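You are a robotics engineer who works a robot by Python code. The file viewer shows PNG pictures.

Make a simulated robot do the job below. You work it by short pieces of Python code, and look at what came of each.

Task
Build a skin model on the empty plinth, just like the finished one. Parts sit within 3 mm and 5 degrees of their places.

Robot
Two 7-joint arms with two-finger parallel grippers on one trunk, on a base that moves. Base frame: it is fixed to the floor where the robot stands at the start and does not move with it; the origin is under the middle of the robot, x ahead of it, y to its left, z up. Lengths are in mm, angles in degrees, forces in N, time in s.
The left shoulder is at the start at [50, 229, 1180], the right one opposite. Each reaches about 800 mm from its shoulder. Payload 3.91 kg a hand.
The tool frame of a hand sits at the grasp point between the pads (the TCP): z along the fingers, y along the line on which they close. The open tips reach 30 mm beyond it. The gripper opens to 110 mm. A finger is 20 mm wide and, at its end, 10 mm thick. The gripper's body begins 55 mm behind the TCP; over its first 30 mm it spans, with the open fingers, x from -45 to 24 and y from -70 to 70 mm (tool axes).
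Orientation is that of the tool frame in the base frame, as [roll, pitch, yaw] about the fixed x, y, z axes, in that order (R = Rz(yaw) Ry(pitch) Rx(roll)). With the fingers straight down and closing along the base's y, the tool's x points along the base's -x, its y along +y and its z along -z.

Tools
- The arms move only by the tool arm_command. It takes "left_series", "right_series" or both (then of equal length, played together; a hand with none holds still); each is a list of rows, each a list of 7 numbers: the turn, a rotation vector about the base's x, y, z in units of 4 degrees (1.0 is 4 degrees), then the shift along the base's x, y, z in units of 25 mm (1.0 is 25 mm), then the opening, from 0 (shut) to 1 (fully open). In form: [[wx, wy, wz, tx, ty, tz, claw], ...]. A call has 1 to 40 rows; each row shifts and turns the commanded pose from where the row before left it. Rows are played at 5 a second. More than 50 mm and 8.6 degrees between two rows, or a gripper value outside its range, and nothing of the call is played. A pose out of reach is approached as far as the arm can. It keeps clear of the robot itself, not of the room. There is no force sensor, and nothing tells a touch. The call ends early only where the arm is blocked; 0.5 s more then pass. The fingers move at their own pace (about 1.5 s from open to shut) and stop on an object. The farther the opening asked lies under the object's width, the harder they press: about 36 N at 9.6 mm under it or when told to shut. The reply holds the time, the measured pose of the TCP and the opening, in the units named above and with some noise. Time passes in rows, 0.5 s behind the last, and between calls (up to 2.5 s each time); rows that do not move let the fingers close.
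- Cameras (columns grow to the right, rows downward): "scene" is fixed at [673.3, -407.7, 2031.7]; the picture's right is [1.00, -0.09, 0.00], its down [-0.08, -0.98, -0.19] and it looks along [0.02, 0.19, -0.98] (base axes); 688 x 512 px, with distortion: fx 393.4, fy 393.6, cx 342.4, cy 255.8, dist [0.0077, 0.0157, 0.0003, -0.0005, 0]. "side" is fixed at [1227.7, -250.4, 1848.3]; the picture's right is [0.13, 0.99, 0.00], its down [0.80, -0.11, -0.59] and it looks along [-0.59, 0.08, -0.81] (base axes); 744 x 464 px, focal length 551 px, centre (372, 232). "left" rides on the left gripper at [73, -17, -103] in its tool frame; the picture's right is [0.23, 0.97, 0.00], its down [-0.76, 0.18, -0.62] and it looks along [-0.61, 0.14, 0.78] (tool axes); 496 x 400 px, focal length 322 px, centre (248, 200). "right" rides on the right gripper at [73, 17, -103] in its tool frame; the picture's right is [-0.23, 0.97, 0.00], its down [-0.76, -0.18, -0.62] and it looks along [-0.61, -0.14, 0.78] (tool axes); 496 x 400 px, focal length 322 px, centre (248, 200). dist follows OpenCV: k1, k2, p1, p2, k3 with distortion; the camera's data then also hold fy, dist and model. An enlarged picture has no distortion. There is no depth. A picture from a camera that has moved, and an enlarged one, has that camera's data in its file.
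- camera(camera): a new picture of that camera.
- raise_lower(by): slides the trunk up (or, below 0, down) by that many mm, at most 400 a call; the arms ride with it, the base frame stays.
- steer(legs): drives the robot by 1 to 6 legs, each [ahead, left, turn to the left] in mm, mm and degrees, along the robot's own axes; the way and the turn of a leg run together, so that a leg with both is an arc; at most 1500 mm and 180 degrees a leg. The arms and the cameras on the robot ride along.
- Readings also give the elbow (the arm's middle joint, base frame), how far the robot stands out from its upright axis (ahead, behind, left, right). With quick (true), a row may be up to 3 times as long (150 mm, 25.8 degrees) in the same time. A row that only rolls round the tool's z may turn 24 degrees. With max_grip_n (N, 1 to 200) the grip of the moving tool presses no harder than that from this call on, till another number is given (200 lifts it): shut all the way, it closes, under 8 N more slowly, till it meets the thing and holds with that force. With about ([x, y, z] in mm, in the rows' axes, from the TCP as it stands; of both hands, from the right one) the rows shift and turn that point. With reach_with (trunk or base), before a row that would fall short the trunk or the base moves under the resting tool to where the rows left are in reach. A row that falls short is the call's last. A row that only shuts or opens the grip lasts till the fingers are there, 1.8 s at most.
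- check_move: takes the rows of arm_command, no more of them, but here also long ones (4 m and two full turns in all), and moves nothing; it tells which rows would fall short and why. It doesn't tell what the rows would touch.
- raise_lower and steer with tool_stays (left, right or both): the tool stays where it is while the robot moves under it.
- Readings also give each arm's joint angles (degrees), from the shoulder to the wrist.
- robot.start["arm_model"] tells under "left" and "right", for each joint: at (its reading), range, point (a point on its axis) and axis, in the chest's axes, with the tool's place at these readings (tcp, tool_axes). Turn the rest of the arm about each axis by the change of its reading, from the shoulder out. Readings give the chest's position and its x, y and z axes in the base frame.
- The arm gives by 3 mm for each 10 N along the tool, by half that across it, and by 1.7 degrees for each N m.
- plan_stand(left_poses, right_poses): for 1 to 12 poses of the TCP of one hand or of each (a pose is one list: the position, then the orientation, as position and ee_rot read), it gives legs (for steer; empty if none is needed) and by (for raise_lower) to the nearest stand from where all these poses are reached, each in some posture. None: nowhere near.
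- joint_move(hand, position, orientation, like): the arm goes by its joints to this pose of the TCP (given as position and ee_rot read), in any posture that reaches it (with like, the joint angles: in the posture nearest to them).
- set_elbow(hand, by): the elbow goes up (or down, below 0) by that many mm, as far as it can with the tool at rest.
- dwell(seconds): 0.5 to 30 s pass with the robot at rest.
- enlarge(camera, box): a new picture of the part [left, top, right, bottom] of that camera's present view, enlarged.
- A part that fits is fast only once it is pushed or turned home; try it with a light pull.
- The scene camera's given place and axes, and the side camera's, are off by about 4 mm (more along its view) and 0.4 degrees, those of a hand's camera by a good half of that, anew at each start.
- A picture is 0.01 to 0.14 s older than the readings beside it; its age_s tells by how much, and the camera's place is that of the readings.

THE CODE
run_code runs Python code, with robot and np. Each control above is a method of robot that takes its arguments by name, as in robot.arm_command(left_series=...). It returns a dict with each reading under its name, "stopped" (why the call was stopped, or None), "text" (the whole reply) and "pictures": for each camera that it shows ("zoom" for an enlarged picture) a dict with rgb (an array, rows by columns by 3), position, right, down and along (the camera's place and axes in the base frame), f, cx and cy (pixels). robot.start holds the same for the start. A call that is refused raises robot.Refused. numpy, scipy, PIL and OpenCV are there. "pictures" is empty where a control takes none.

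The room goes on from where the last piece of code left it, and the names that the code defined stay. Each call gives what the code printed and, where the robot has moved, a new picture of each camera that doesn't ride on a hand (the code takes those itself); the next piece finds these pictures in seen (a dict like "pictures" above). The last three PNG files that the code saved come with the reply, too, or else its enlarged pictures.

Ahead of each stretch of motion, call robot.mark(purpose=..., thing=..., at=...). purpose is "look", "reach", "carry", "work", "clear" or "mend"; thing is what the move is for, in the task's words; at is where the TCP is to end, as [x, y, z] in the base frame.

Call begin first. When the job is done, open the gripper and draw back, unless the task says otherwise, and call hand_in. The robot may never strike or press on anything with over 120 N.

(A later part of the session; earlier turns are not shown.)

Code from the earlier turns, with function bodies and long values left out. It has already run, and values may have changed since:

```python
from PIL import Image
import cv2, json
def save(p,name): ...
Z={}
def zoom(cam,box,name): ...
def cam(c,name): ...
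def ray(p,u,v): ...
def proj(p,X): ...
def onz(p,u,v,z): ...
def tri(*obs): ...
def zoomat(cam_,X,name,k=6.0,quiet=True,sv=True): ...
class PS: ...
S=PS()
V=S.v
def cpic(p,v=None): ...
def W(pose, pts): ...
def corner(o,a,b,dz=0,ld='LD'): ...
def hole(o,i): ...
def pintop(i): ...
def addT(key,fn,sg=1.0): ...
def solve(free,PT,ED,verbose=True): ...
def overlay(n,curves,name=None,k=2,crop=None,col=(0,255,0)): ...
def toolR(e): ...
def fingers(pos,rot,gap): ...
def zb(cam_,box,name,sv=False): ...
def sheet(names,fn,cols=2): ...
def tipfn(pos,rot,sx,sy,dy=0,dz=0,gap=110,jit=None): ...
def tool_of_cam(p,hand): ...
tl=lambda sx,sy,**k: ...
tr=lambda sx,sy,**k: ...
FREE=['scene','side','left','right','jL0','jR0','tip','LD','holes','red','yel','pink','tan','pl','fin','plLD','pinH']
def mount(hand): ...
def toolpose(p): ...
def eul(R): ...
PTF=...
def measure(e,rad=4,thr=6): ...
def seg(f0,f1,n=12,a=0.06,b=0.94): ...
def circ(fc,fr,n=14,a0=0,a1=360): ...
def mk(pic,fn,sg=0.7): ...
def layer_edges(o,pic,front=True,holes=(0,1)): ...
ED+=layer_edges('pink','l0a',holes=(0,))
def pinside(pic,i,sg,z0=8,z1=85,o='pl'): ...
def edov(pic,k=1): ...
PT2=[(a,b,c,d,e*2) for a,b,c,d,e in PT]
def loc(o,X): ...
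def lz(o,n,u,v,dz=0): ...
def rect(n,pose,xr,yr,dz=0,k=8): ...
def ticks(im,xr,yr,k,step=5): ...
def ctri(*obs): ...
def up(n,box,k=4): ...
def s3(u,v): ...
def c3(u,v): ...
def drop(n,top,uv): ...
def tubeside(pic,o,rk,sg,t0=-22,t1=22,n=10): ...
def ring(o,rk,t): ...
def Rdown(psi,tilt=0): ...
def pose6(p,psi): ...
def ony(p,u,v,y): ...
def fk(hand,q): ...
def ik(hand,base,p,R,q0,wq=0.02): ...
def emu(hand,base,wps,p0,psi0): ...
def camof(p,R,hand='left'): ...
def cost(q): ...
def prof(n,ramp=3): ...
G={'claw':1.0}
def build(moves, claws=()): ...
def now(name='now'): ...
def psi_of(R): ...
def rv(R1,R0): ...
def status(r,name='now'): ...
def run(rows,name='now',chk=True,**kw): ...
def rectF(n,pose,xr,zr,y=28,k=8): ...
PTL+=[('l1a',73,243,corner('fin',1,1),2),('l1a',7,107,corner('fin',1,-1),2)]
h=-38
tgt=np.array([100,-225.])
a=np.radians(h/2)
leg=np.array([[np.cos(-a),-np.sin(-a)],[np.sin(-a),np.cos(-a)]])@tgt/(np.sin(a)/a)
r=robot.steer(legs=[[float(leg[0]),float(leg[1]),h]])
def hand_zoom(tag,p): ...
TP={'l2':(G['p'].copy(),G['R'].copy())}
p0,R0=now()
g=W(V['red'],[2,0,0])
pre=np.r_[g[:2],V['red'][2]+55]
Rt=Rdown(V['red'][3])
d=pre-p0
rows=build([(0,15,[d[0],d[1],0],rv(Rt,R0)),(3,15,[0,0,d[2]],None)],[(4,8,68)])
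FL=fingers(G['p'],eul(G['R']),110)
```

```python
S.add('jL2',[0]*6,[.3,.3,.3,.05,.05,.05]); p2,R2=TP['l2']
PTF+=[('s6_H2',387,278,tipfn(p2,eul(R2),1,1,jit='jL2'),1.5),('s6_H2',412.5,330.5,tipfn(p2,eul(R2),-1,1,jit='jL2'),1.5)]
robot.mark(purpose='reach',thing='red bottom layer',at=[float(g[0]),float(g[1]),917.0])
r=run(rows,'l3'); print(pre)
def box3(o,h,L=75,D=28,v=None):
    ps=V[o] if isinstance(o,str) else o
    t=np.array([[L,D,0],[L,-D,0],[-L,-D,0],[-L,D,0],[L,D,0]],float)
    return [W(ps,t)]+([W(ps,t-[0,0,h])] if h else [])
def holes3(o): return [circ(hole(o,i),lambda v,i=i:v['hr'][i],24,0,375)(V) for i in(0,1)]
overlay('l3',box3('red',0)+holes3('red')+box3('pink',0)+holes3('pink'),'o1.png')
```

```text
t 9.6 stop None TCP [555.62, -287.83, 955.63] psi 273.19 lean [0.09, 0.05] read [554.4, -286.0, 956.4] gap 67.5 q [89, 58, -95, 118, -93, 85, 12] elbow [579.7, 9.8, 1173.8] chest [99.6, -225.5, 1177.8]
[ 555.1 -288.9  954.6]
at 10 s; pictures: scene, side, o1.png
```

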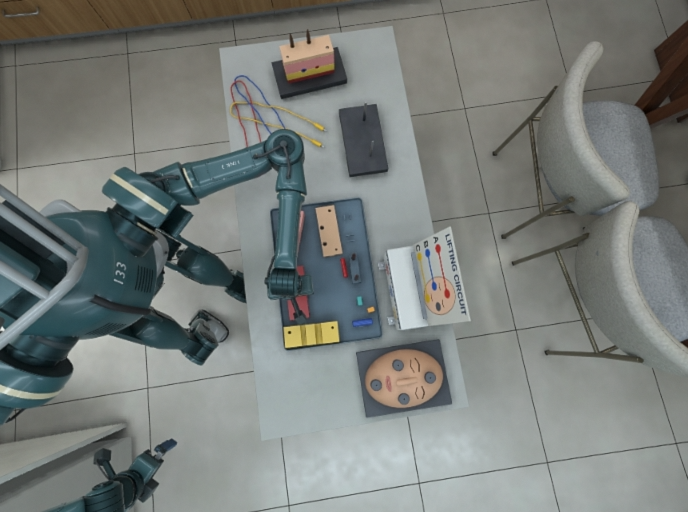

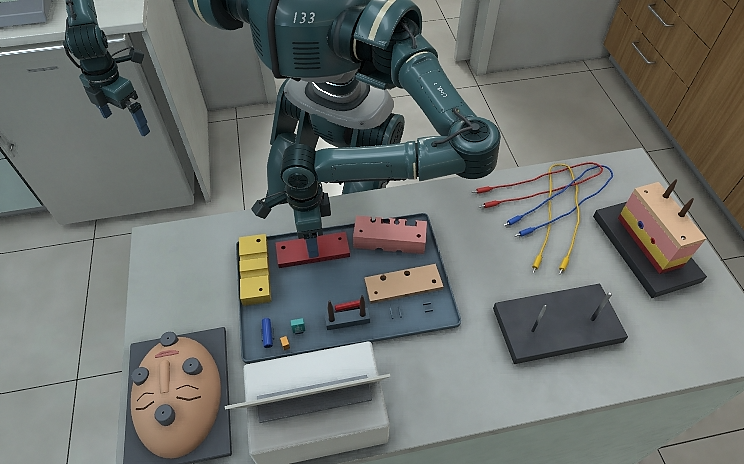

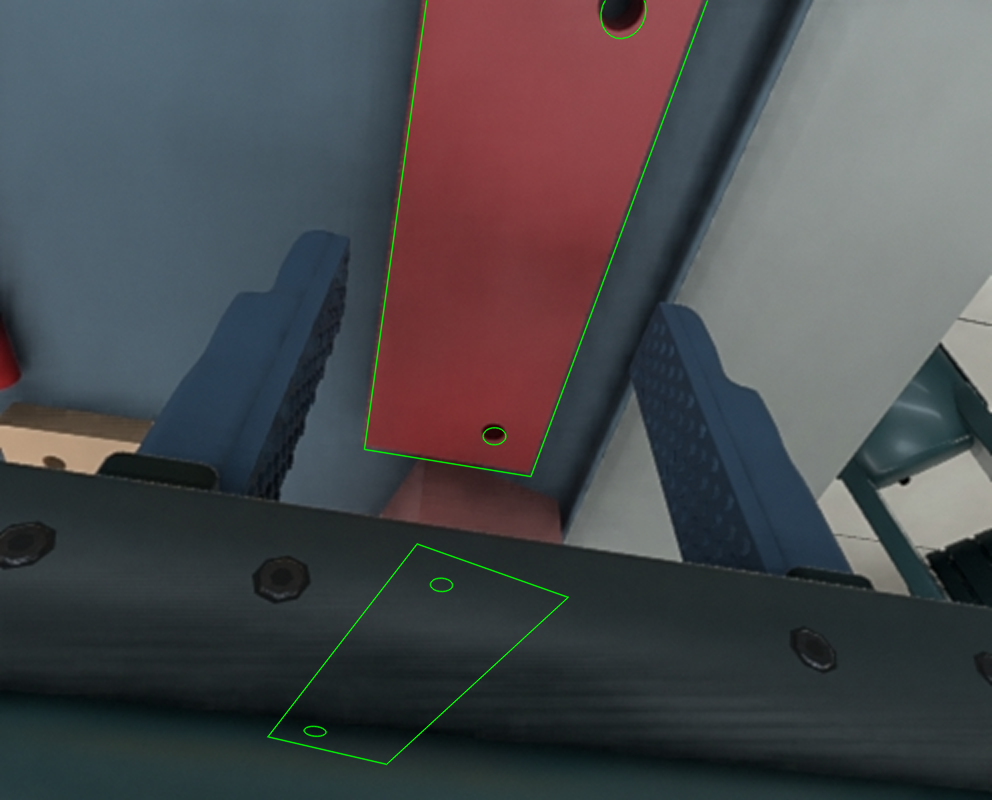

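```python
def hitbox(o,X,lo,hi):
    d=X-o
    with np.errstate(divide='ignore',invalid='ignore'):
        t0=(np.array(lo)-o)/d; t1=(np.array(hi)-o)/d
    a=np.minimum(t0,t1).max(1); b=np.maximum(t0,t1).min(1)
    return (a<b)&(b>0)&(a<0.999)
def occl(pic,X):
    p=Z[pic]
    if 'tool' not in p: return np.zeros(len(X),bool)
    tp,R,gap=p['tool']; o=R.T@(cpic(p)['position']-tp); Xl=(X-tp)@R; g=gap/2+1
    bx=[([-12,g-1,0],[12,g+12,31]),([-12,-g-12,0],[12,-g+1,31]),([-13,g-1,-55],[13,g+19,9]),([-13,-g-19,-55],[13,-g+1,9]),([-25,-66,-120],[25.5,66,-53]),([-47,-22,-110],[0,22,-53])]
    if p['cam']!='left': bx+=[([-48,-48,-250],[48,48,-100]),([55,-42,-140],[105,8,-82])]
    m=np.zeros(len(X),bool)
    for lo,hi in bx: m|=hitbox(o,Xl,lo,hi)
    if p['cam']=='left':
        q=proj(camof(tp,R),X); m|=q[:,1]>228+q[:,0]*71/496
    return m
def meas(E,rad,thr=5):
    for e in E:
        measure(e,rad,thr); e['ok']&=~occl(e['pic'],e['fn'](V))
def tag(n,j):
    Z[n]['tool']=(G['p'].copy(),G['R'].copy(),G['r']['left_finger_gap'])
    if Z[n]['cam']=='left': Z[n]['jit']=j
def newjit(j): S.add(j,[0]*6,[.3,.3,.3,.05,.05,.05]); return j
def edshow(pic,E,k=2,crop=None):
    im=cv2.resize(np.asarray(Z[pic]['rgb']).astype('uint8'),None,fx=k,fy=k,interpolation=cv2.INTER_CUBIC); c=cpic(Z[pic])
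    for e in E:
        if e['pic']!=pic: continue
        q=proj(c,e['fn'](V))*k-.5
        for a,ok in zip(q,e['ok']):
            if ok: cv2.circle(im,tuple(int(b) for b in np.round(a*16)),20,(0,255,0),-1,cv2.LINE_AA,4)
    return im
def rms(E):
    out={}
    for e in E:
        if e['ok'].sum(): out.setdefault(e['pic'],[]).extend((((proj(cpic(Z[e['pic']]),e['fn'](V))-e['meas'])*e['nrm']).sum(1))[e['ok']])
    return {k:(len(a),round(float(np.sqrt(np.mean(np.square(a)))),2)) for k,a in out.items()}
newjit('jL3'); zb('left',[200,0,386,150],'l3a'); zb('left',[160,110,346,260],'l3b')
for n in('l3a','l3b'): tag(n,'jL3')
E3=layer_edges('red','l3a')+layer_edges('red','l3b')
FREE+=['hr','pr','jL1','jL2','jL3']; S.pr['tip']=(np.array([9.8,56,30.]),np.array([1,1,.7]))
meas(E3,11); s=solve(FREE,PT2+PTF+PTL,ED+E3,False); meas(E3,3); meas(ED,2.5); s=solve(FREE,PT2+PTF+PTL,ED+E3); print(rms(E3)); ED+=E3
sheet([edshow('l3a',E3,1),edshow('l3b',E3,1)],'o1.png')
```

```text
scene [0.35, -0.14, 4.6, -0.2, 0.16, -0.22] +- [1.57, 1.07, 0.8, 0.05, 0.08, 0.05]
side [2.38, 1.0, -1.06, 0.2, -0.19, 0.05] +- [1.03, 0.95, 0.7, 0.05, 0.05, 0.05]
left [-0.85, -2.72, 3.41, 0.1, -0.04, 0.23] +- [0.25, 0.43, 0.54, 0.08, 0.08, 0.06]
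right [2.95, -1.9, -4.29, 0.09, 0.12, -0.07] +- [0.73, 0.73, 0.69, 0.24, 0.23, 0.13]
jL0 [0.05, -0.32, -0.18, -0.01, 0.03, 0.0] +- [0.26, 0.24, 0.26, 0.04, 0.04, 0.04]
jR0 [0.1, -0.15, -0.03, 0.0, 0.0, 0.0] +- [0.28, 0.26, 0.28, 0.05, 0.05, 0.05]
tip [9.78, 55.88, 29.24] +- [0.1, 0.16, 0.55]
LD [149.99, 55.94] +- [0.04, 0.03]
holes [60.02, -60.02, -12.01] +- [0.03, 0.03, 0.02]
red [555.4, -287.43, 900.13, -86.77] +- [0.3, 0.26, 0.64, 0.06]
yel [590.96, -408.14, 912.19, -178.41] +- [0.37, 0.27, 0.69, 0.06]
pink [547.72, -121.77, 926.24, 76.26] +- [0.27, 0.24, 0.62, 0.06]
tan [661.58, -111.19, 896.07, 95.03] +- [0.29, 0.28, 0.63, 0.07]
pl [789.46, 168.64, 905.77, 93.9] +- [0.42, 0.36, 0.91, 0.07]
fin [639.38, 413.91, 1004.4, 10.34] +- [0.6, 0.36, 0.67, 0.07]
plLD [218.99, 118.27] +- [1.02, 1.1]
pinH [96.64] +- [1.02]
hr [4.63, 3.64] +- [0.02, 0.02]
pr [3.96, 2.99] +- [0.05, 0.05]
jL1 [0.03, -0.03, 0.07, -0.01, -0.02, -0.0] +- [0.29, 0.29, 0.29, 0.05, 0.05, 0.05]
jL2 [0.16, 0.19, -0.02, 0.01, -0.0, -0.0] +- [0.27, 0.27, 0.29, 0.05, 0.05, 0.05]
jL3 [-0.35, 0.29, 0.17, 0.03, 0.03, -0.01] +- [0.25, 0.24, 0.27, 0.05, 0.05, 0.04]
cost 50.6 n 1053
{'l3a': (15, 0.46), 'l3b': (33, 0.21)}
at 10 s; pictures: o1.png
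```

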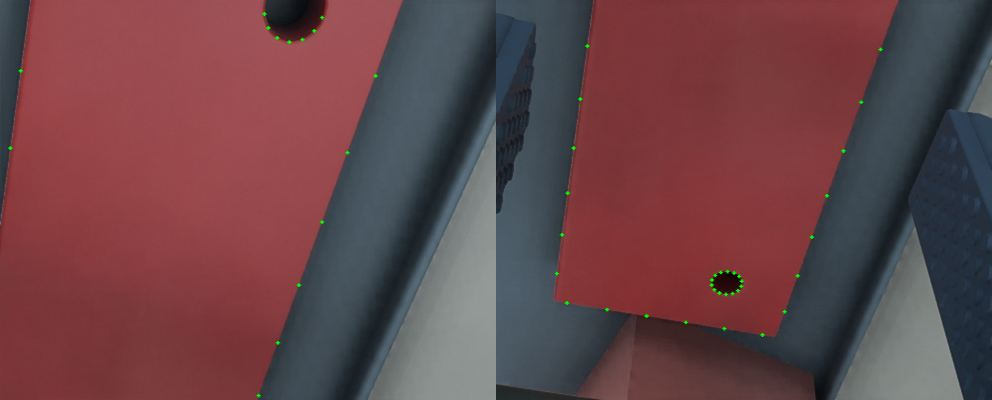

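```python
TIP=29.5
def floor(): return np.mean([V['red'][2]-16,V['yel'][2]-28,V['pink'][2]-42,V['tan'][2]-12])
FLOOR=floor(); print(FLOOR)
def grasp(target,psi,gap_close,n=6,name='now',**kw):
    p0,R0=now(); d=np.array(target)-p0
    rows=build([(0,max(2,n-2),[d[0],d[1],0],rv(Rdown(psi),R0)),(0,n,[0,0,d[2]],None)],[(n+1,1,gap_close)])
    rows=np.vstack([rows,[0,0,0,0,0,0,rows[-1,6]]])
    return run(rows,name,**kw)
g=W(V['red'],[2,0,0]); g[2]=FLOOR+3+TIP; print(g)
r=grasp(g,V['red'][3],45,name='l4')
overlay('l4',box3('red',0)+holes3('red'),'o1.png')
```

```text
884.156523527481
[ 555.5 -289.4  916.7]
t 11.8 stop None TCP [554.23, -289.17, 916.8] psi 273.11 lean [0.04, 0.01] read [553.5, -287.5, 916.6] gap 55.4 q [84, 57, -97, 117, -98, 81, 12] elbow [582.3, 7.6, 1157.9] chest [99.6, -225.5, 1177.8]
at 12 s; pictures: scene, side, o1.png
```

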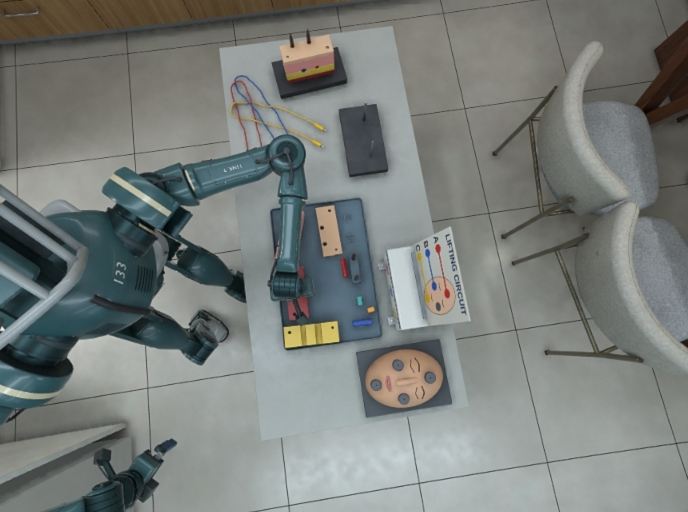

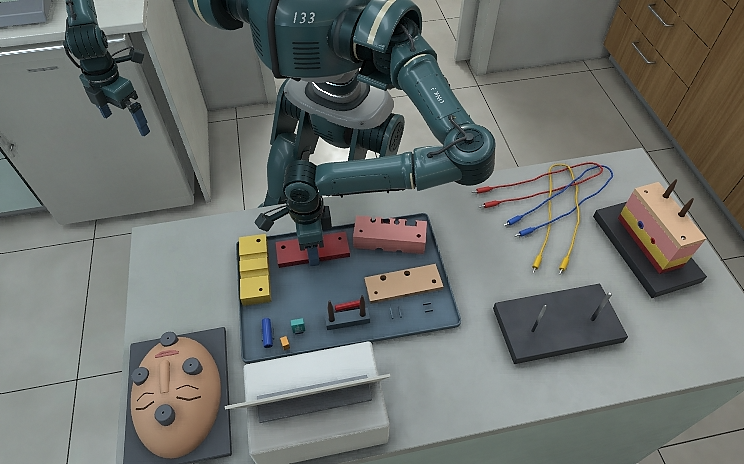

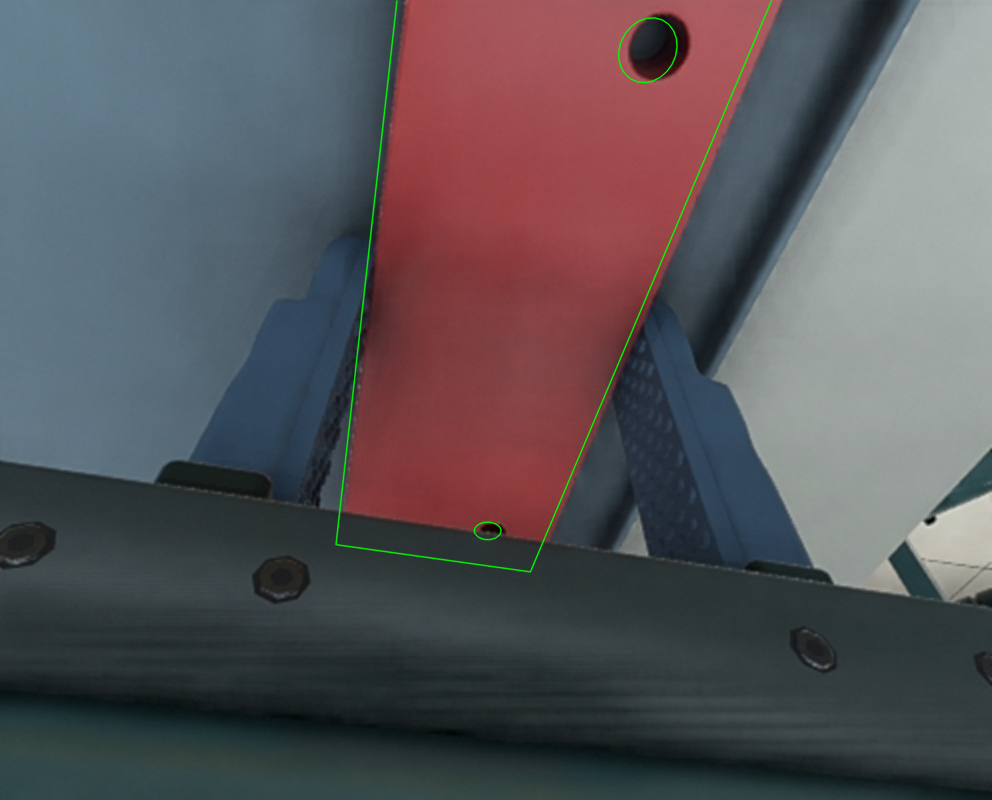

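```python
def W(pose,pts):
    c,s=np.cos(np.radians(pose[3])),np.sin(np.radians(pose[3]))
    pts=np.asarray(pts,float)
    if len(pose)>4:
        a,b=np.radians(pose[4]),np.radians(pose[5]); ca,sa,cb,sb=np.cos(a),np.sin(a),np.cos(b),np.sin(b)
        pts=pts@(np.array([[cb,0,sb],[0,1,0],[-sb,0,cb]])@np.array([[1,0,0],[0,ca,-sa],[0,sa,ca]])).T
    return pts@np.array([[c,s,0],[-s,c,0],[0,0,1]])+pose[:3]
def lay_edges(kind,o,pic,holes=(0,1),n=16):
    cs=[corner(o,1,1),corner(o,1,-1),corner(o,-1,-1),corner(o,-1,1)]
    E=[mk(pic,seg(cs[0],cs[1],6)),mk(pic,seg(cs[2],cs[3],6))]
    if kind=='yel':
        for a,b in((0.03,0.28),(0.42,0.55),(0.72,0.97)): E+=[mk(pic,seg(cs[1],cs[2],6,a,b)),mk(pic,seg(cs[0],cs[3],6,a,b))]
    else:
        E.append(mk(pic,seg(cs[1],cs[2],n)))
        if kind=='pink': E+=[mk(pic,seg(cs[0],cs[3],4,a,b)) for a,b in((0.02,0.14),(0.30,0.385),(0.46,0.52),(0.64,0.71),(0.80,0.98))]
        else: E.append(mk(pic,seg(cs[0],cs[3],n)))
    for i in holes: E.append(mk(pic,(lambda i:lambda v:W(v[o],np.array([v['holes'][i],v['holes'][2],0])+v['hr'][i]*CU))(i)))
    return E
a_=np.radians(np.arange(0,360,24)); CU=np.stack([np.cos(a_),np.sin(a_),0*a_],1)
def handpics(t):
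    zb('left',[170,0,420,202],t+'a'); zb('left',[150,130,336,280],t+'b')
    for n in(t+'a',t+'b'): tag(n,'j'+t)
    return [t+'a',t+'b']
def inhand(kind,t,init,ztop):
    pics=handpics(t); S.add('h'+t,[init[0],init[1],ztop,init[3]],[3,3,0.15,2])
    E=sum([lay_edges(kind,'h'+t,p) for p in pics],[])
    for rad in(14,5,2.5): meas(E,rad); solve(['h'+t],[],E,False)
    ps=V['h'+t]; ih=G['R'].T@(ps[:3]-G['p']); dpsi=(ps[3]-psi_of(G['R'])+180)%360-180
    print('in hand',np.round(ih,2).tolist(),'dpsi',round(dpsi,2),rms(E)); return ih,dpsi,E,pics
ih,dps,E,pics=inhand('red','l4',V['red'],V['red'][2])
sheet([edshow(p,E,1) for p in pics],'o1.png')
PINTOP=V['pl'][2]+98.5
def tcp_for(objpose,ih,dps):
    R=Rdown(objpose[3]-dps); return np.array(objpose[:3])-R@ih,objpose[3]-dps
hov,psh=tcp_for([V['pl'][0],V['pl'][1],PINTOP+5+16,V['pl'][3]],ih,dps); print(hov,psh)
def tiltfix(R0):
    return rv(Rdown(psi_of(R0)),R0)
def carry_rows(target,dpsi,zc,nup=7,t0=3,nh=None,ndown=5,claws=(),over=2):
    p0,R0=now(); d=np.array(target)-p0; L=np.hypot(d[0],d[1])
    nh=nh or int(max(np.ceil(L/42)+3,np.ceil(abs(dpsi)/8.2)+3))
    mv=[(0,nup,[0,0,zc-p0[2]],None),(t0,nh,[d[0],d[1],0],[0,0,dpsi]),(t0+nh-over,ndown,[0,0,target[2]-zc],None)]
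    rows=build(mv,claws); path=p0+np.cumsum(rows[:,3:6],0)*25
    return rows,path
dpsi=(psh-psi_of(G['R']))%360
rows,path=carry_rows(hov,dpsi,1068); print(dpsi,len(rows)); print(path[::2])
```

```text
in hand [-0.75, -0.03, 16.19] dpsi -0.1 {'l4a': (28, 0.72), 'l4b': (9, 0.5)}
[ 789.4  169.4 1041.5] 94.00041173760275
180.88931289361096 32
[[ 554.2 -289.2  921.4]
 [ 554.2 -289.2  975. ]
 [ 561.5 -274.9 1042.8]
 [ 581.2 -236.6 1068. ]
 [ 601.3 -197.4 1068. ]
 [ 621.5 -158.1 1068. ]
 [ 641.6 -118.8 1068. ]
 [ 661.8  -79.5 1068. ]
 [ 681.9  -40.3 1068. ]
 [ 702.    -1.  1068. ]
 [ 722.2   38.3 1068. ]
 [ 742.3   77.6 1068. ]
 [ 762.5  116.8 1068. ]
 [ 782.1  155.1 1068. ]
 [ 789.4  169.4 1059.5]
 [ 789.4  169.4 1043.1]]
at 12 s; pictures: o1.png
```

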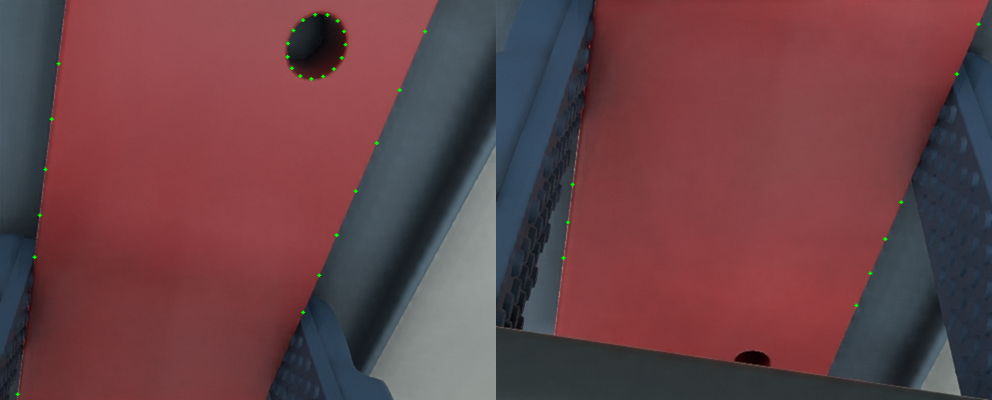

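```python
robot.mark(purpose='carry',thing='red bottom layer onto the pins of the empty plinth',at=[float(hov[0]),float(hov[1]),float(V['pl'][2]+16+ih[2])])
r=run(rows,'l5'); print(hov,psh)
def fixpics(t,X,k=5):
    zoomat('side',X,'s_'+t,k=k,sv=False); zoomat('scene',X,'c_'+t,k=6,sv=False)
    for n in('s_'+t,'c_'+t): tag(n,None)
    return ['s_'+t,'c_'+t]
def held(ih,dps): return np.r_[G['p']+G['R']@ih,psi_of(G['R'])+dps,0,0]
S.add('hl5',held(ih,dps))
fp=fixpics('l5',[790,150,990]); 
pins3=lambda: [np.array([hole('pl',i)(V),hole('pl',i)(V)+[0,0,98.5]]) for i in(0,1)]
cur=box3('hl5',0)+holes3('hl5')+pins3()+box3('pl',0,*V['plLD']/2)
sheet([overlay(n,cur,k=1) for n in fp],'o1.png'); overlay('l5',cur,'o2.png')
```

```text
t 18.6 stop None TCP [791.12, 169.21, 1041.34] psi 94.09 lean [-0.14, 0.09] read [791.2, 170.3, 1040.6] gap 55.4 q [90, 88, -78, 50, -97, 99, 94] elbow [493.9, 152.3, 1185.9] chest [100.2, -224.2, 1184.6]
[ 789.4  169.4 1041.5] 94.00041173760275
at 19 s; pictures: scene, side, o1.png, o2.png
```

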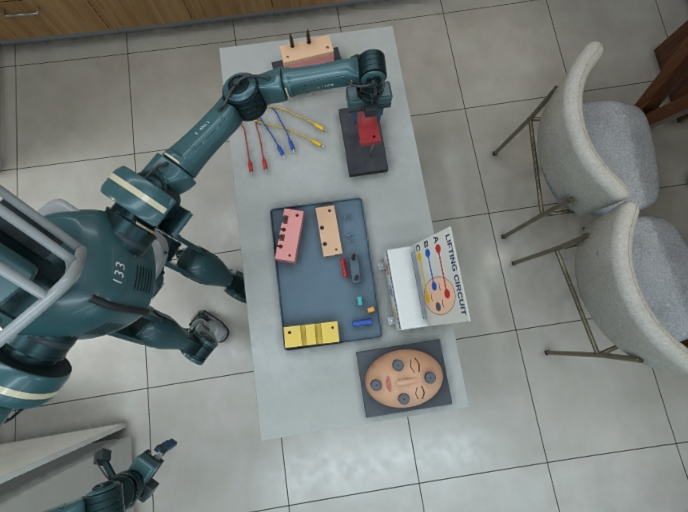

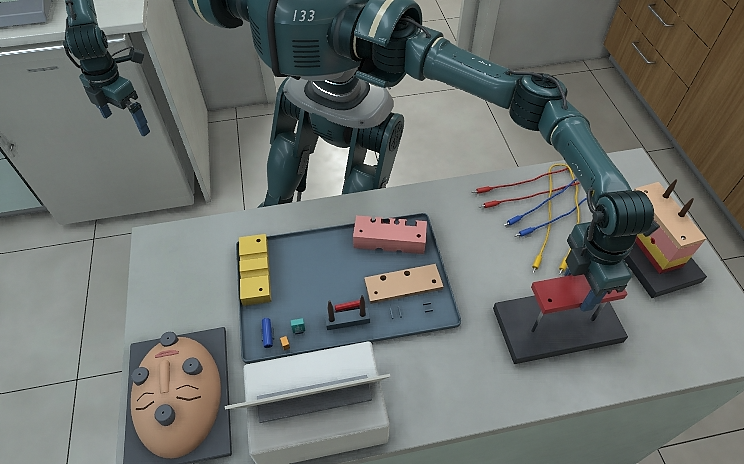

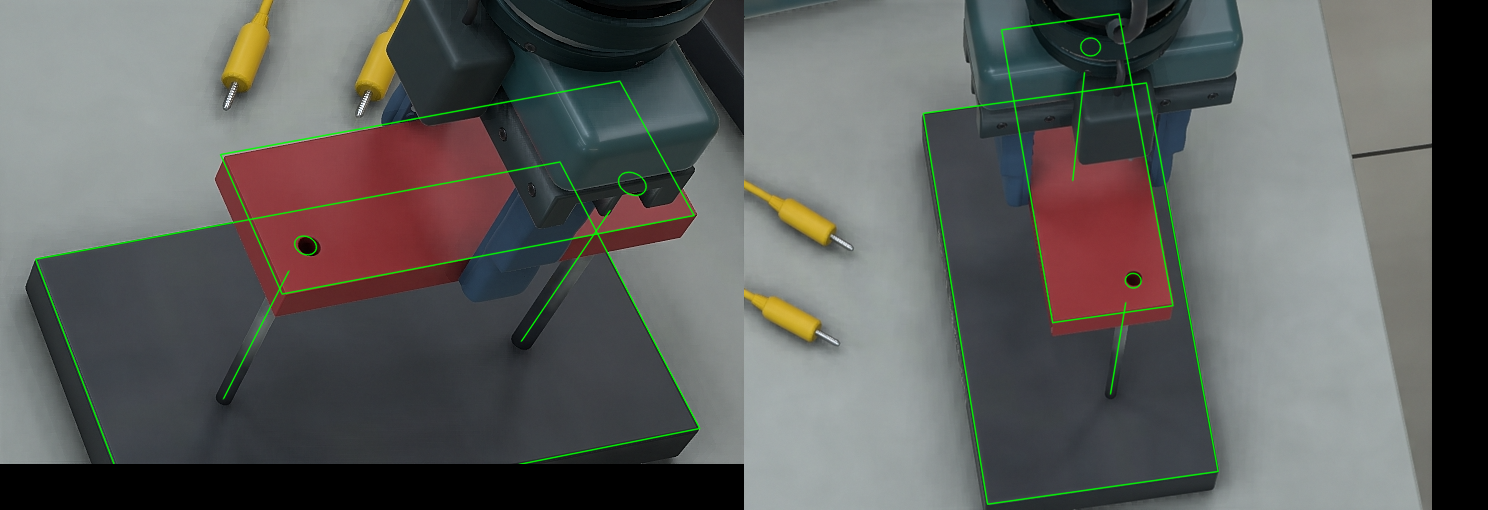

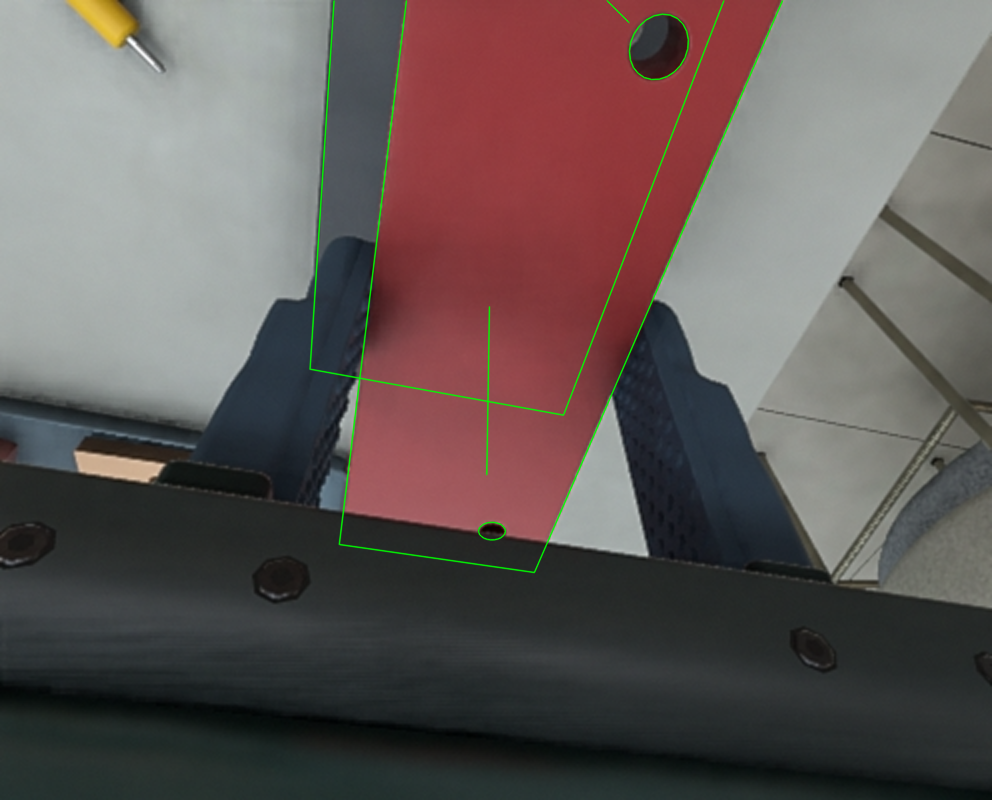

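```python
def newjit(j): S.add(j,[0]*6,[.5,.5,.5,.06,.06,.06]); return j
for j in('jL0','jL1','jL2','jL3','jR0'): S.pr[j]=(np.zeros(6),np.array([.5,.5,.5,.06,.06,.06]))
def hover_fit(kind,t,fp,ih,dps,show=True):
    global ED
    o='h'+t; newjit('j'+t); hp=handpics(t)
    S.add(o,held(ih,dps),[3,3,2,1,.5,.5])
    E=sum([lay_edges(kind,o,p) for p in hp+fp],[])
    for rad in(5,2.5): meas(E,rad); solve([o,'j'+t],[],E,False)
    print('held',np.round(V[o],2).tolist(),'jit',np.round(V['j'+t],2).tolist(),rms(E))
    if show: sheet([edshow(p,E,1) for p in fp+hp],'o1.png')
    return E
def offs(o,h):
    out=[]
    for i in(0,1):
        a=W(V[o],[V['holes'][i],V['holes'][2],-h]); b=hole('pl',i)(V); out.append(a-b)
    print('hole minus pin: big',np.round(out[0],2).tolist(),'small',np.round(out[1],2).tolist()); return out
E5=hover_fit('red','l5',fp,ih,dps); offs('hl5',16)
FREE+=['hl5','jl5']; ED+=E5
s=solve(FREE,PT2+PTF+PTL,ED,False)
for k in['scene','side','left','pl','hl5','jl5','jL3','jL0','red']: print(k,np.round(V[k],2).tolist())
offs('hl5',16); print(rms(E5))
```

```text
held [791.43, 169.67, 1025.13, 94.1, -0.28, -0.23] jit [0.27, 1.14, 0.04, 0.03, -0.01, 0.02] {'l5a': (30, 0.63), 'l5b': (12, 0.54), 's_l5': (35, 0.23), 'c_l5': (35, 0.22)}
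hole minus pin: big [1.85, 1.13, 103.65] small [2.25, 1.16, 103.18]
scene [0.04, 0.11, 4.85, -0.2, 0.16, -0.19]
side [1.55, 1.4, -0.57, 0.22, -0.16, 0.07]
left [-0.82, -3.04, 3.5, 0.1, -0.04, 0.25]
pl [789.38, 168.19, 905.63, 93.88]
hl5 [791.38, 169.24, 1024.81, 94.07, -0.27, -0.2]
jl5 [0.25, 0.56, -0.04, 0.01, -0.01, 0.01]
jL3 [-0.65, 0.32, 0.19, 0.02, 0.03, -0.01]
jL0 [0.03, -0.65, -0.26, -0.01, 0.01, -0.01]
red [555.14, -287.66, 899.91, -86.8]
hole minus pin: big [1.86, 1.15, 103.45] small [2.27, 1.17, 103.03]
{'l5a': (30, 0.53), 'l5b': (12, 0.53), 's_l5': (35, 0.19), 'c_l5': (35, 0.19)}
at 19 s; pictures: o1.png
```

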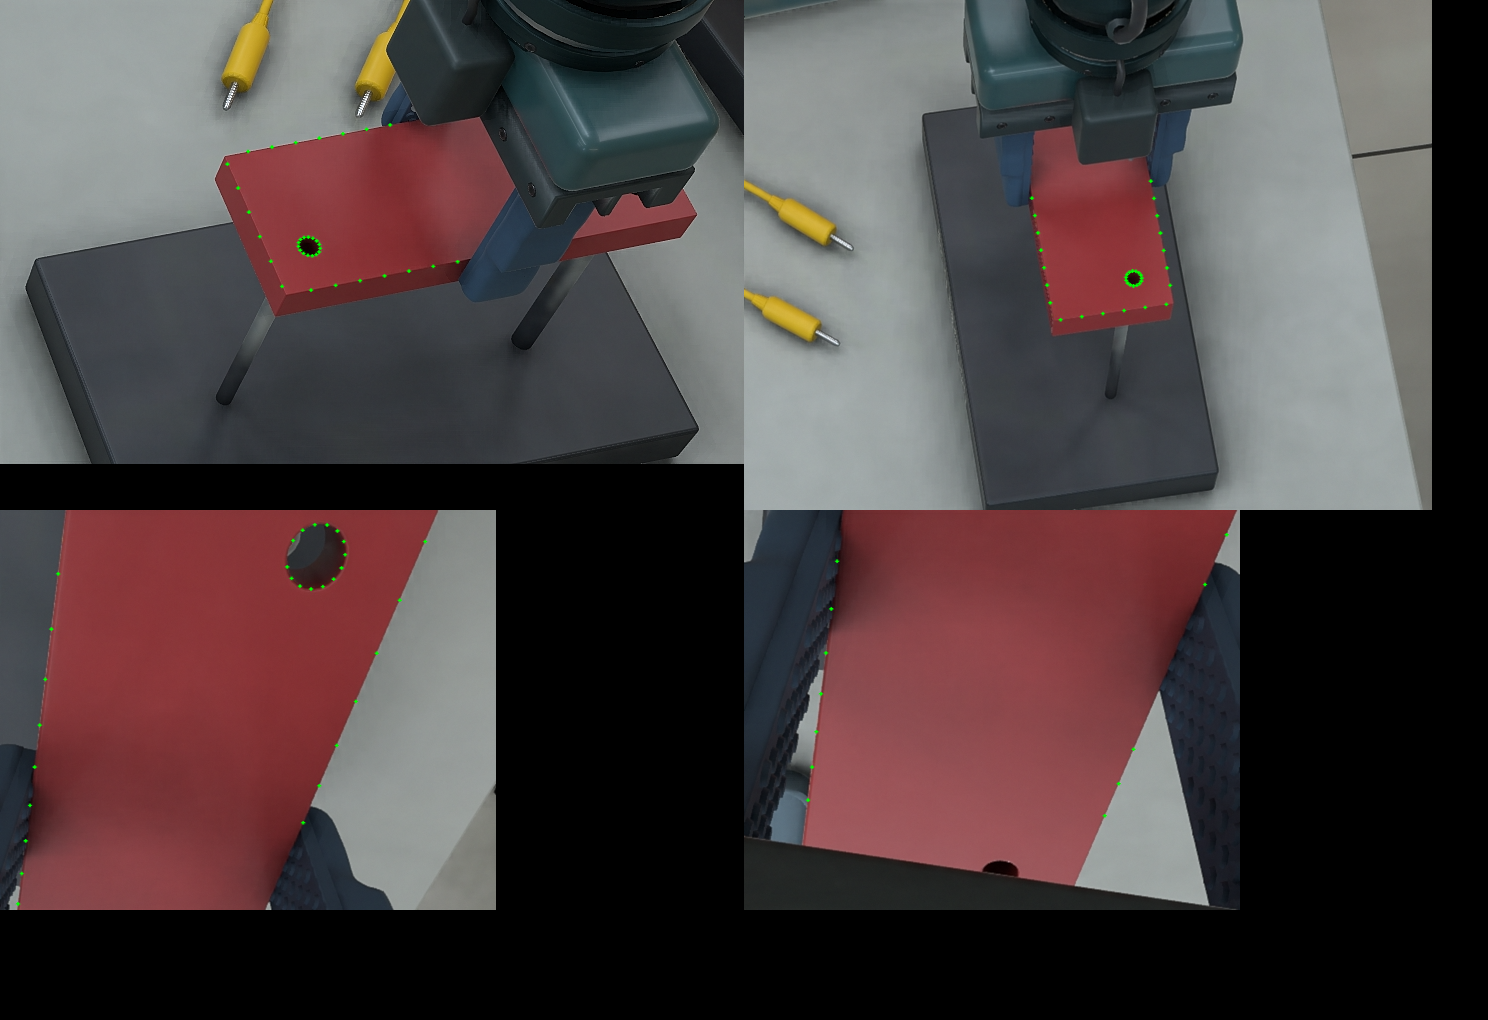

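```python
for i in range(5):
    r=robot.dwell(seconds=0.5); p,R=now(); print(r['left_position'],r['left_ee_rot'],np.round(p,2).tolist(),np.round(eul(R),2).tolist(),r['chest position'],r['robot x, y, heading'])
zb('left',[290,0,373,67],'l5c'); tag('l5c','jl5')
def pintop3(i,r,z): return hole('pl',i)(V)+[0,0,z]+r*np.vstack([CU,CU[:1]])
overlay('l5c',holes3('hl5')+[pintop3(0,4,z) for z in(94.5,80)],'o1.png')
```

```text
[791.5, 170.6, 1040.4] [-179.9, 0.1, 94.1] [792.54, 170.59, 1040.98] [-179.91, -0.07, 94.12] [100.2, -224.2, 1184.6] [100.1, -226.6, -38.2]
[791.5, 170.6, 1040.5] [-179.9, 0.1, 94.1] [792.52, 170.5, 1040.97] [-179.9, -0.08, 94.12] [100.2, -224.2, 1184.6] [100.1, -226.6, -38.2]
[791.5, 170.5, 1040.5] [-179.9, 0.1, 94.1] [792.52, 170.48, 1040.98] [-179.91, -0.07, 94.11] [100.2, -224.2, 1184.6] [100.1, -226.6, -38.2]
[791.5, 170.5, 1040.5] [-179.9, 0.1, 94.1] [792.52, 170.48, 1040.98] [-179.91, -0.07, 94.11] [100.2, -224.2, 1184.6] [100.1, -226.6, -38.2]
[791.5, 170.5, 1040.5] [-179.9, 0.1, 94.1] [792.52, 170.48, 1040.98] [-179.91, -0.07, 94.11] [100.2, -224.2, 1184.6] [100.1, -226.6, -38.2]
at 21 s; pictures: scene, side, o1.png
```

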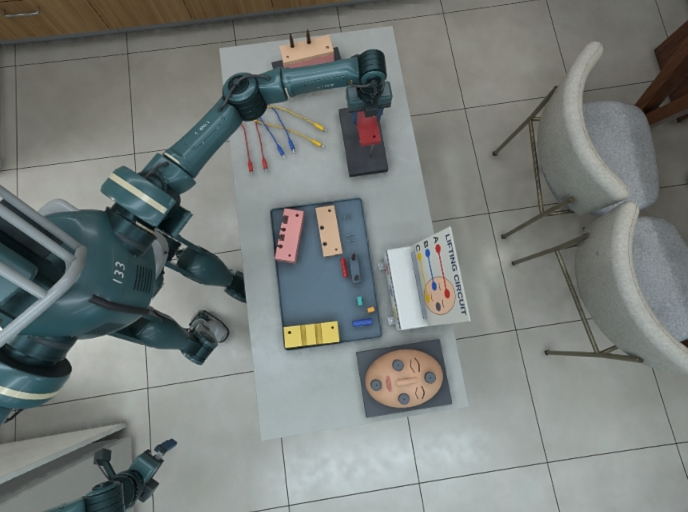

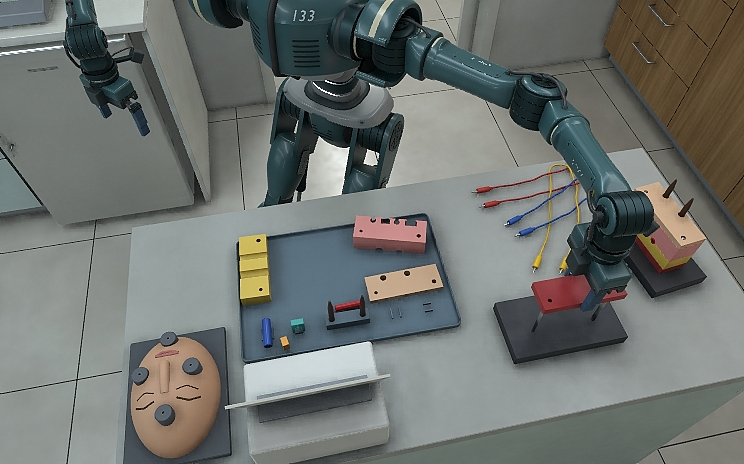

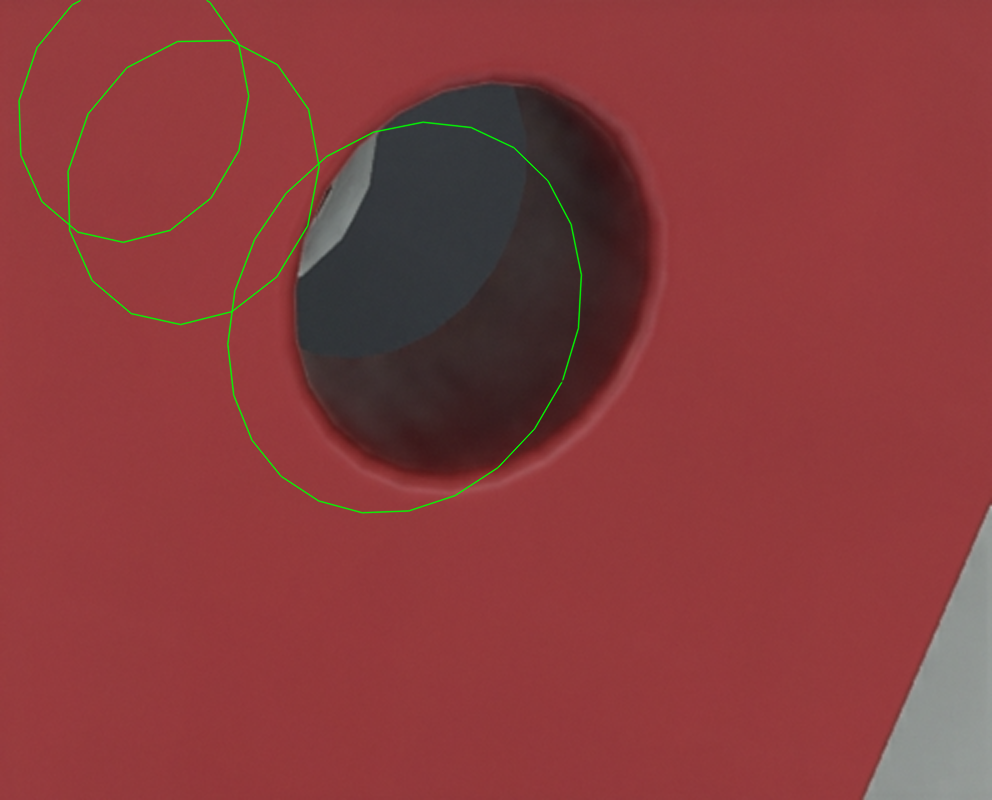

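```python
def newjit(j): S.add(j,[0]*6,[.8,.8,.8,.1,.1,.1]); return j
for j in('jL0','jL1','jL2','jL3','jR0','jl5'): S.pr[j]=(np.zeros(6),np.array([.6,.6,.6,.08,.08,.08]))
def refit(kind,t,ih,dps,X=None,show=True):
    G['p'],G['R']=now(t)
    fp=fixpics(t,X if X is not None else G['p']+[0,-20,-45])
    return hover_fit(kind,t,fp,ih,dps,show)
G['r']=r
E=refit('red','l6',ih,dps,show=False); o6=offs('hl6',16)
dxy=-np.mean(o6,0)[:2]; dyaw=V['pl'][3]-V['hl6'][3]; zb_=np.mean(o6,0)[2]
print(dxy,dyaw,zb_)
rows=build([(0,2,[dxy[0],dxy[1],0],[0,0,dyaw]),(1,6,[0,0,88-zb_],None)])
r=run(rows,'l7')
E=refit('red','l7',ih,dps); o7=offs('hl7',16)
```

```text
held [791.47, 169.28, 1024.32, 94.04, -0.3, -0.16] jit [-0.92, -0.6, -0.29, -0.01, 0.02, -0.02] {'l6a': (28, 0.42), 'l6b': (10, 0.25), 's_l6': (35, 0.19), 'c_l6': (35, 0.26)}
hole minus pin: big [2.0, 1.17, 102.93] small [2.33, 1.2, 102.59]
[-2.2 -1.2] -0.16057159848331537 102.7618164234031
t 22.9 stop None TCP [789.6, 169.17, 1026.04] psi 94.09 lean [-0.14, 0.01] read [789.1, 169.4, 1025.4] gap 55.4 q [87, 89, -80, 52, -95, 96, 95] elbow [488.2, 151.9, 1185.6] chest [100.1, -224.2, 1184.5]
held [789.14, 167.79, 1010.02, 94.03, -0.27, -0.14] jit [-0.39, -0.71, 0.33, -0.04, -0.01, -0.02] {'l7a': (29, 0.46), 'l7b': (11, 0.19), 's_l7': (35, 0.19), 'c_l7': (35, 0.32)}
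hole minus pin: big [-0.34, -0.33, 88.6] small [-0.0, -0.31, 88.3]
at 23 s; pictures: scene, side, o1.png
```

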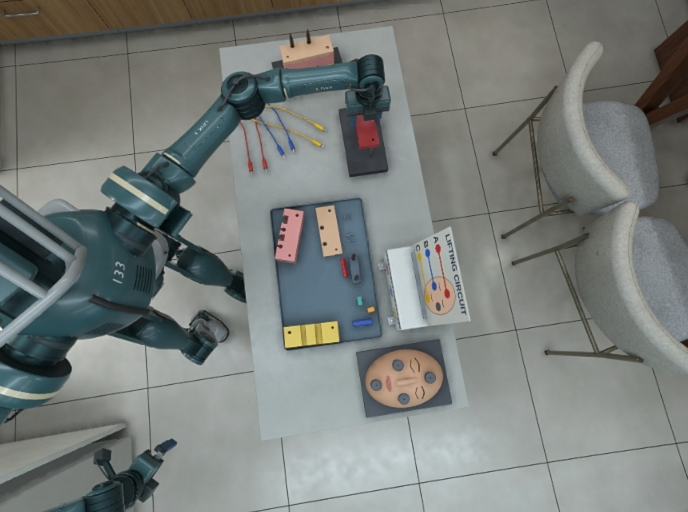

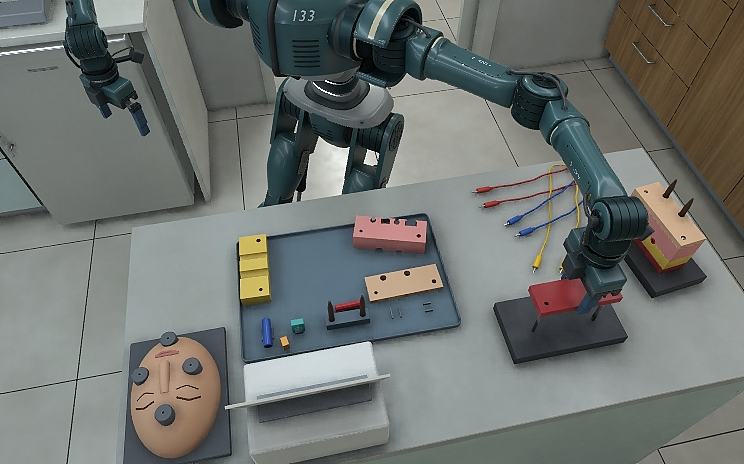

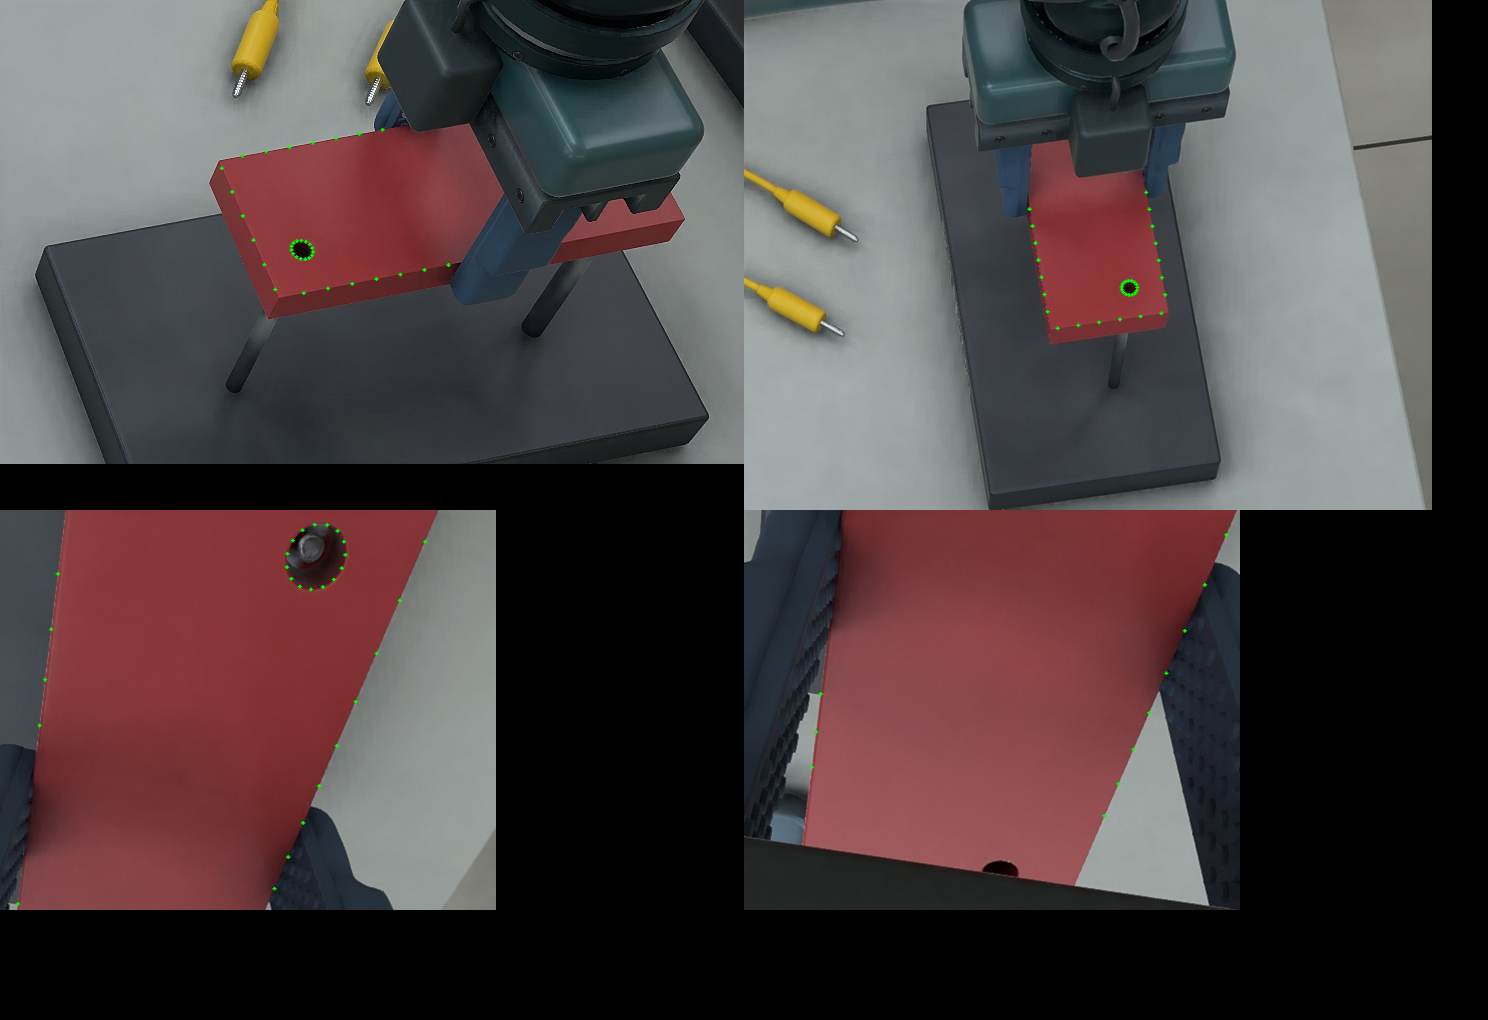

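```python
dxy=-np.mean(o7,0)[:2]
rows=build([(0,11,[dxy[0],dxy[1],-(np.mean(o7,0)[2]-0.6)],None)])
r=run(rows,'l8')
E=refit('red','l8',ih,dps); o8=offs('hl8',16)
```

```text
t 25.4 stop None TCP [788.38, 168.8, 938.44] psi 94.07 lean [-0.14, 0.08] read [788.1, 168.7, 939.2] gap 55.4 q [75, 88, -88, 52, -83, 80, 94] elbow [491.6, 149.9, 1178.3] chest [100.2, -224.2, 1184.6]
held [788.97, 167.57, 921.87, 94.06, -0.23, -0.18] jit [0.59, -0.66, -0.17, -0.01, -0.01, 0.01] {'l8a': (23, 0.9), 'l8b': (9, 0.29), 's_l8': (29, 0.51), 'c_l8': (32, 0.42)}
hole minus pin: big [-0.55, -0.54, 0.48] small [-0.15, -0.51, 0.11]
at 25 s; pictures: scene, side, o1.png
```

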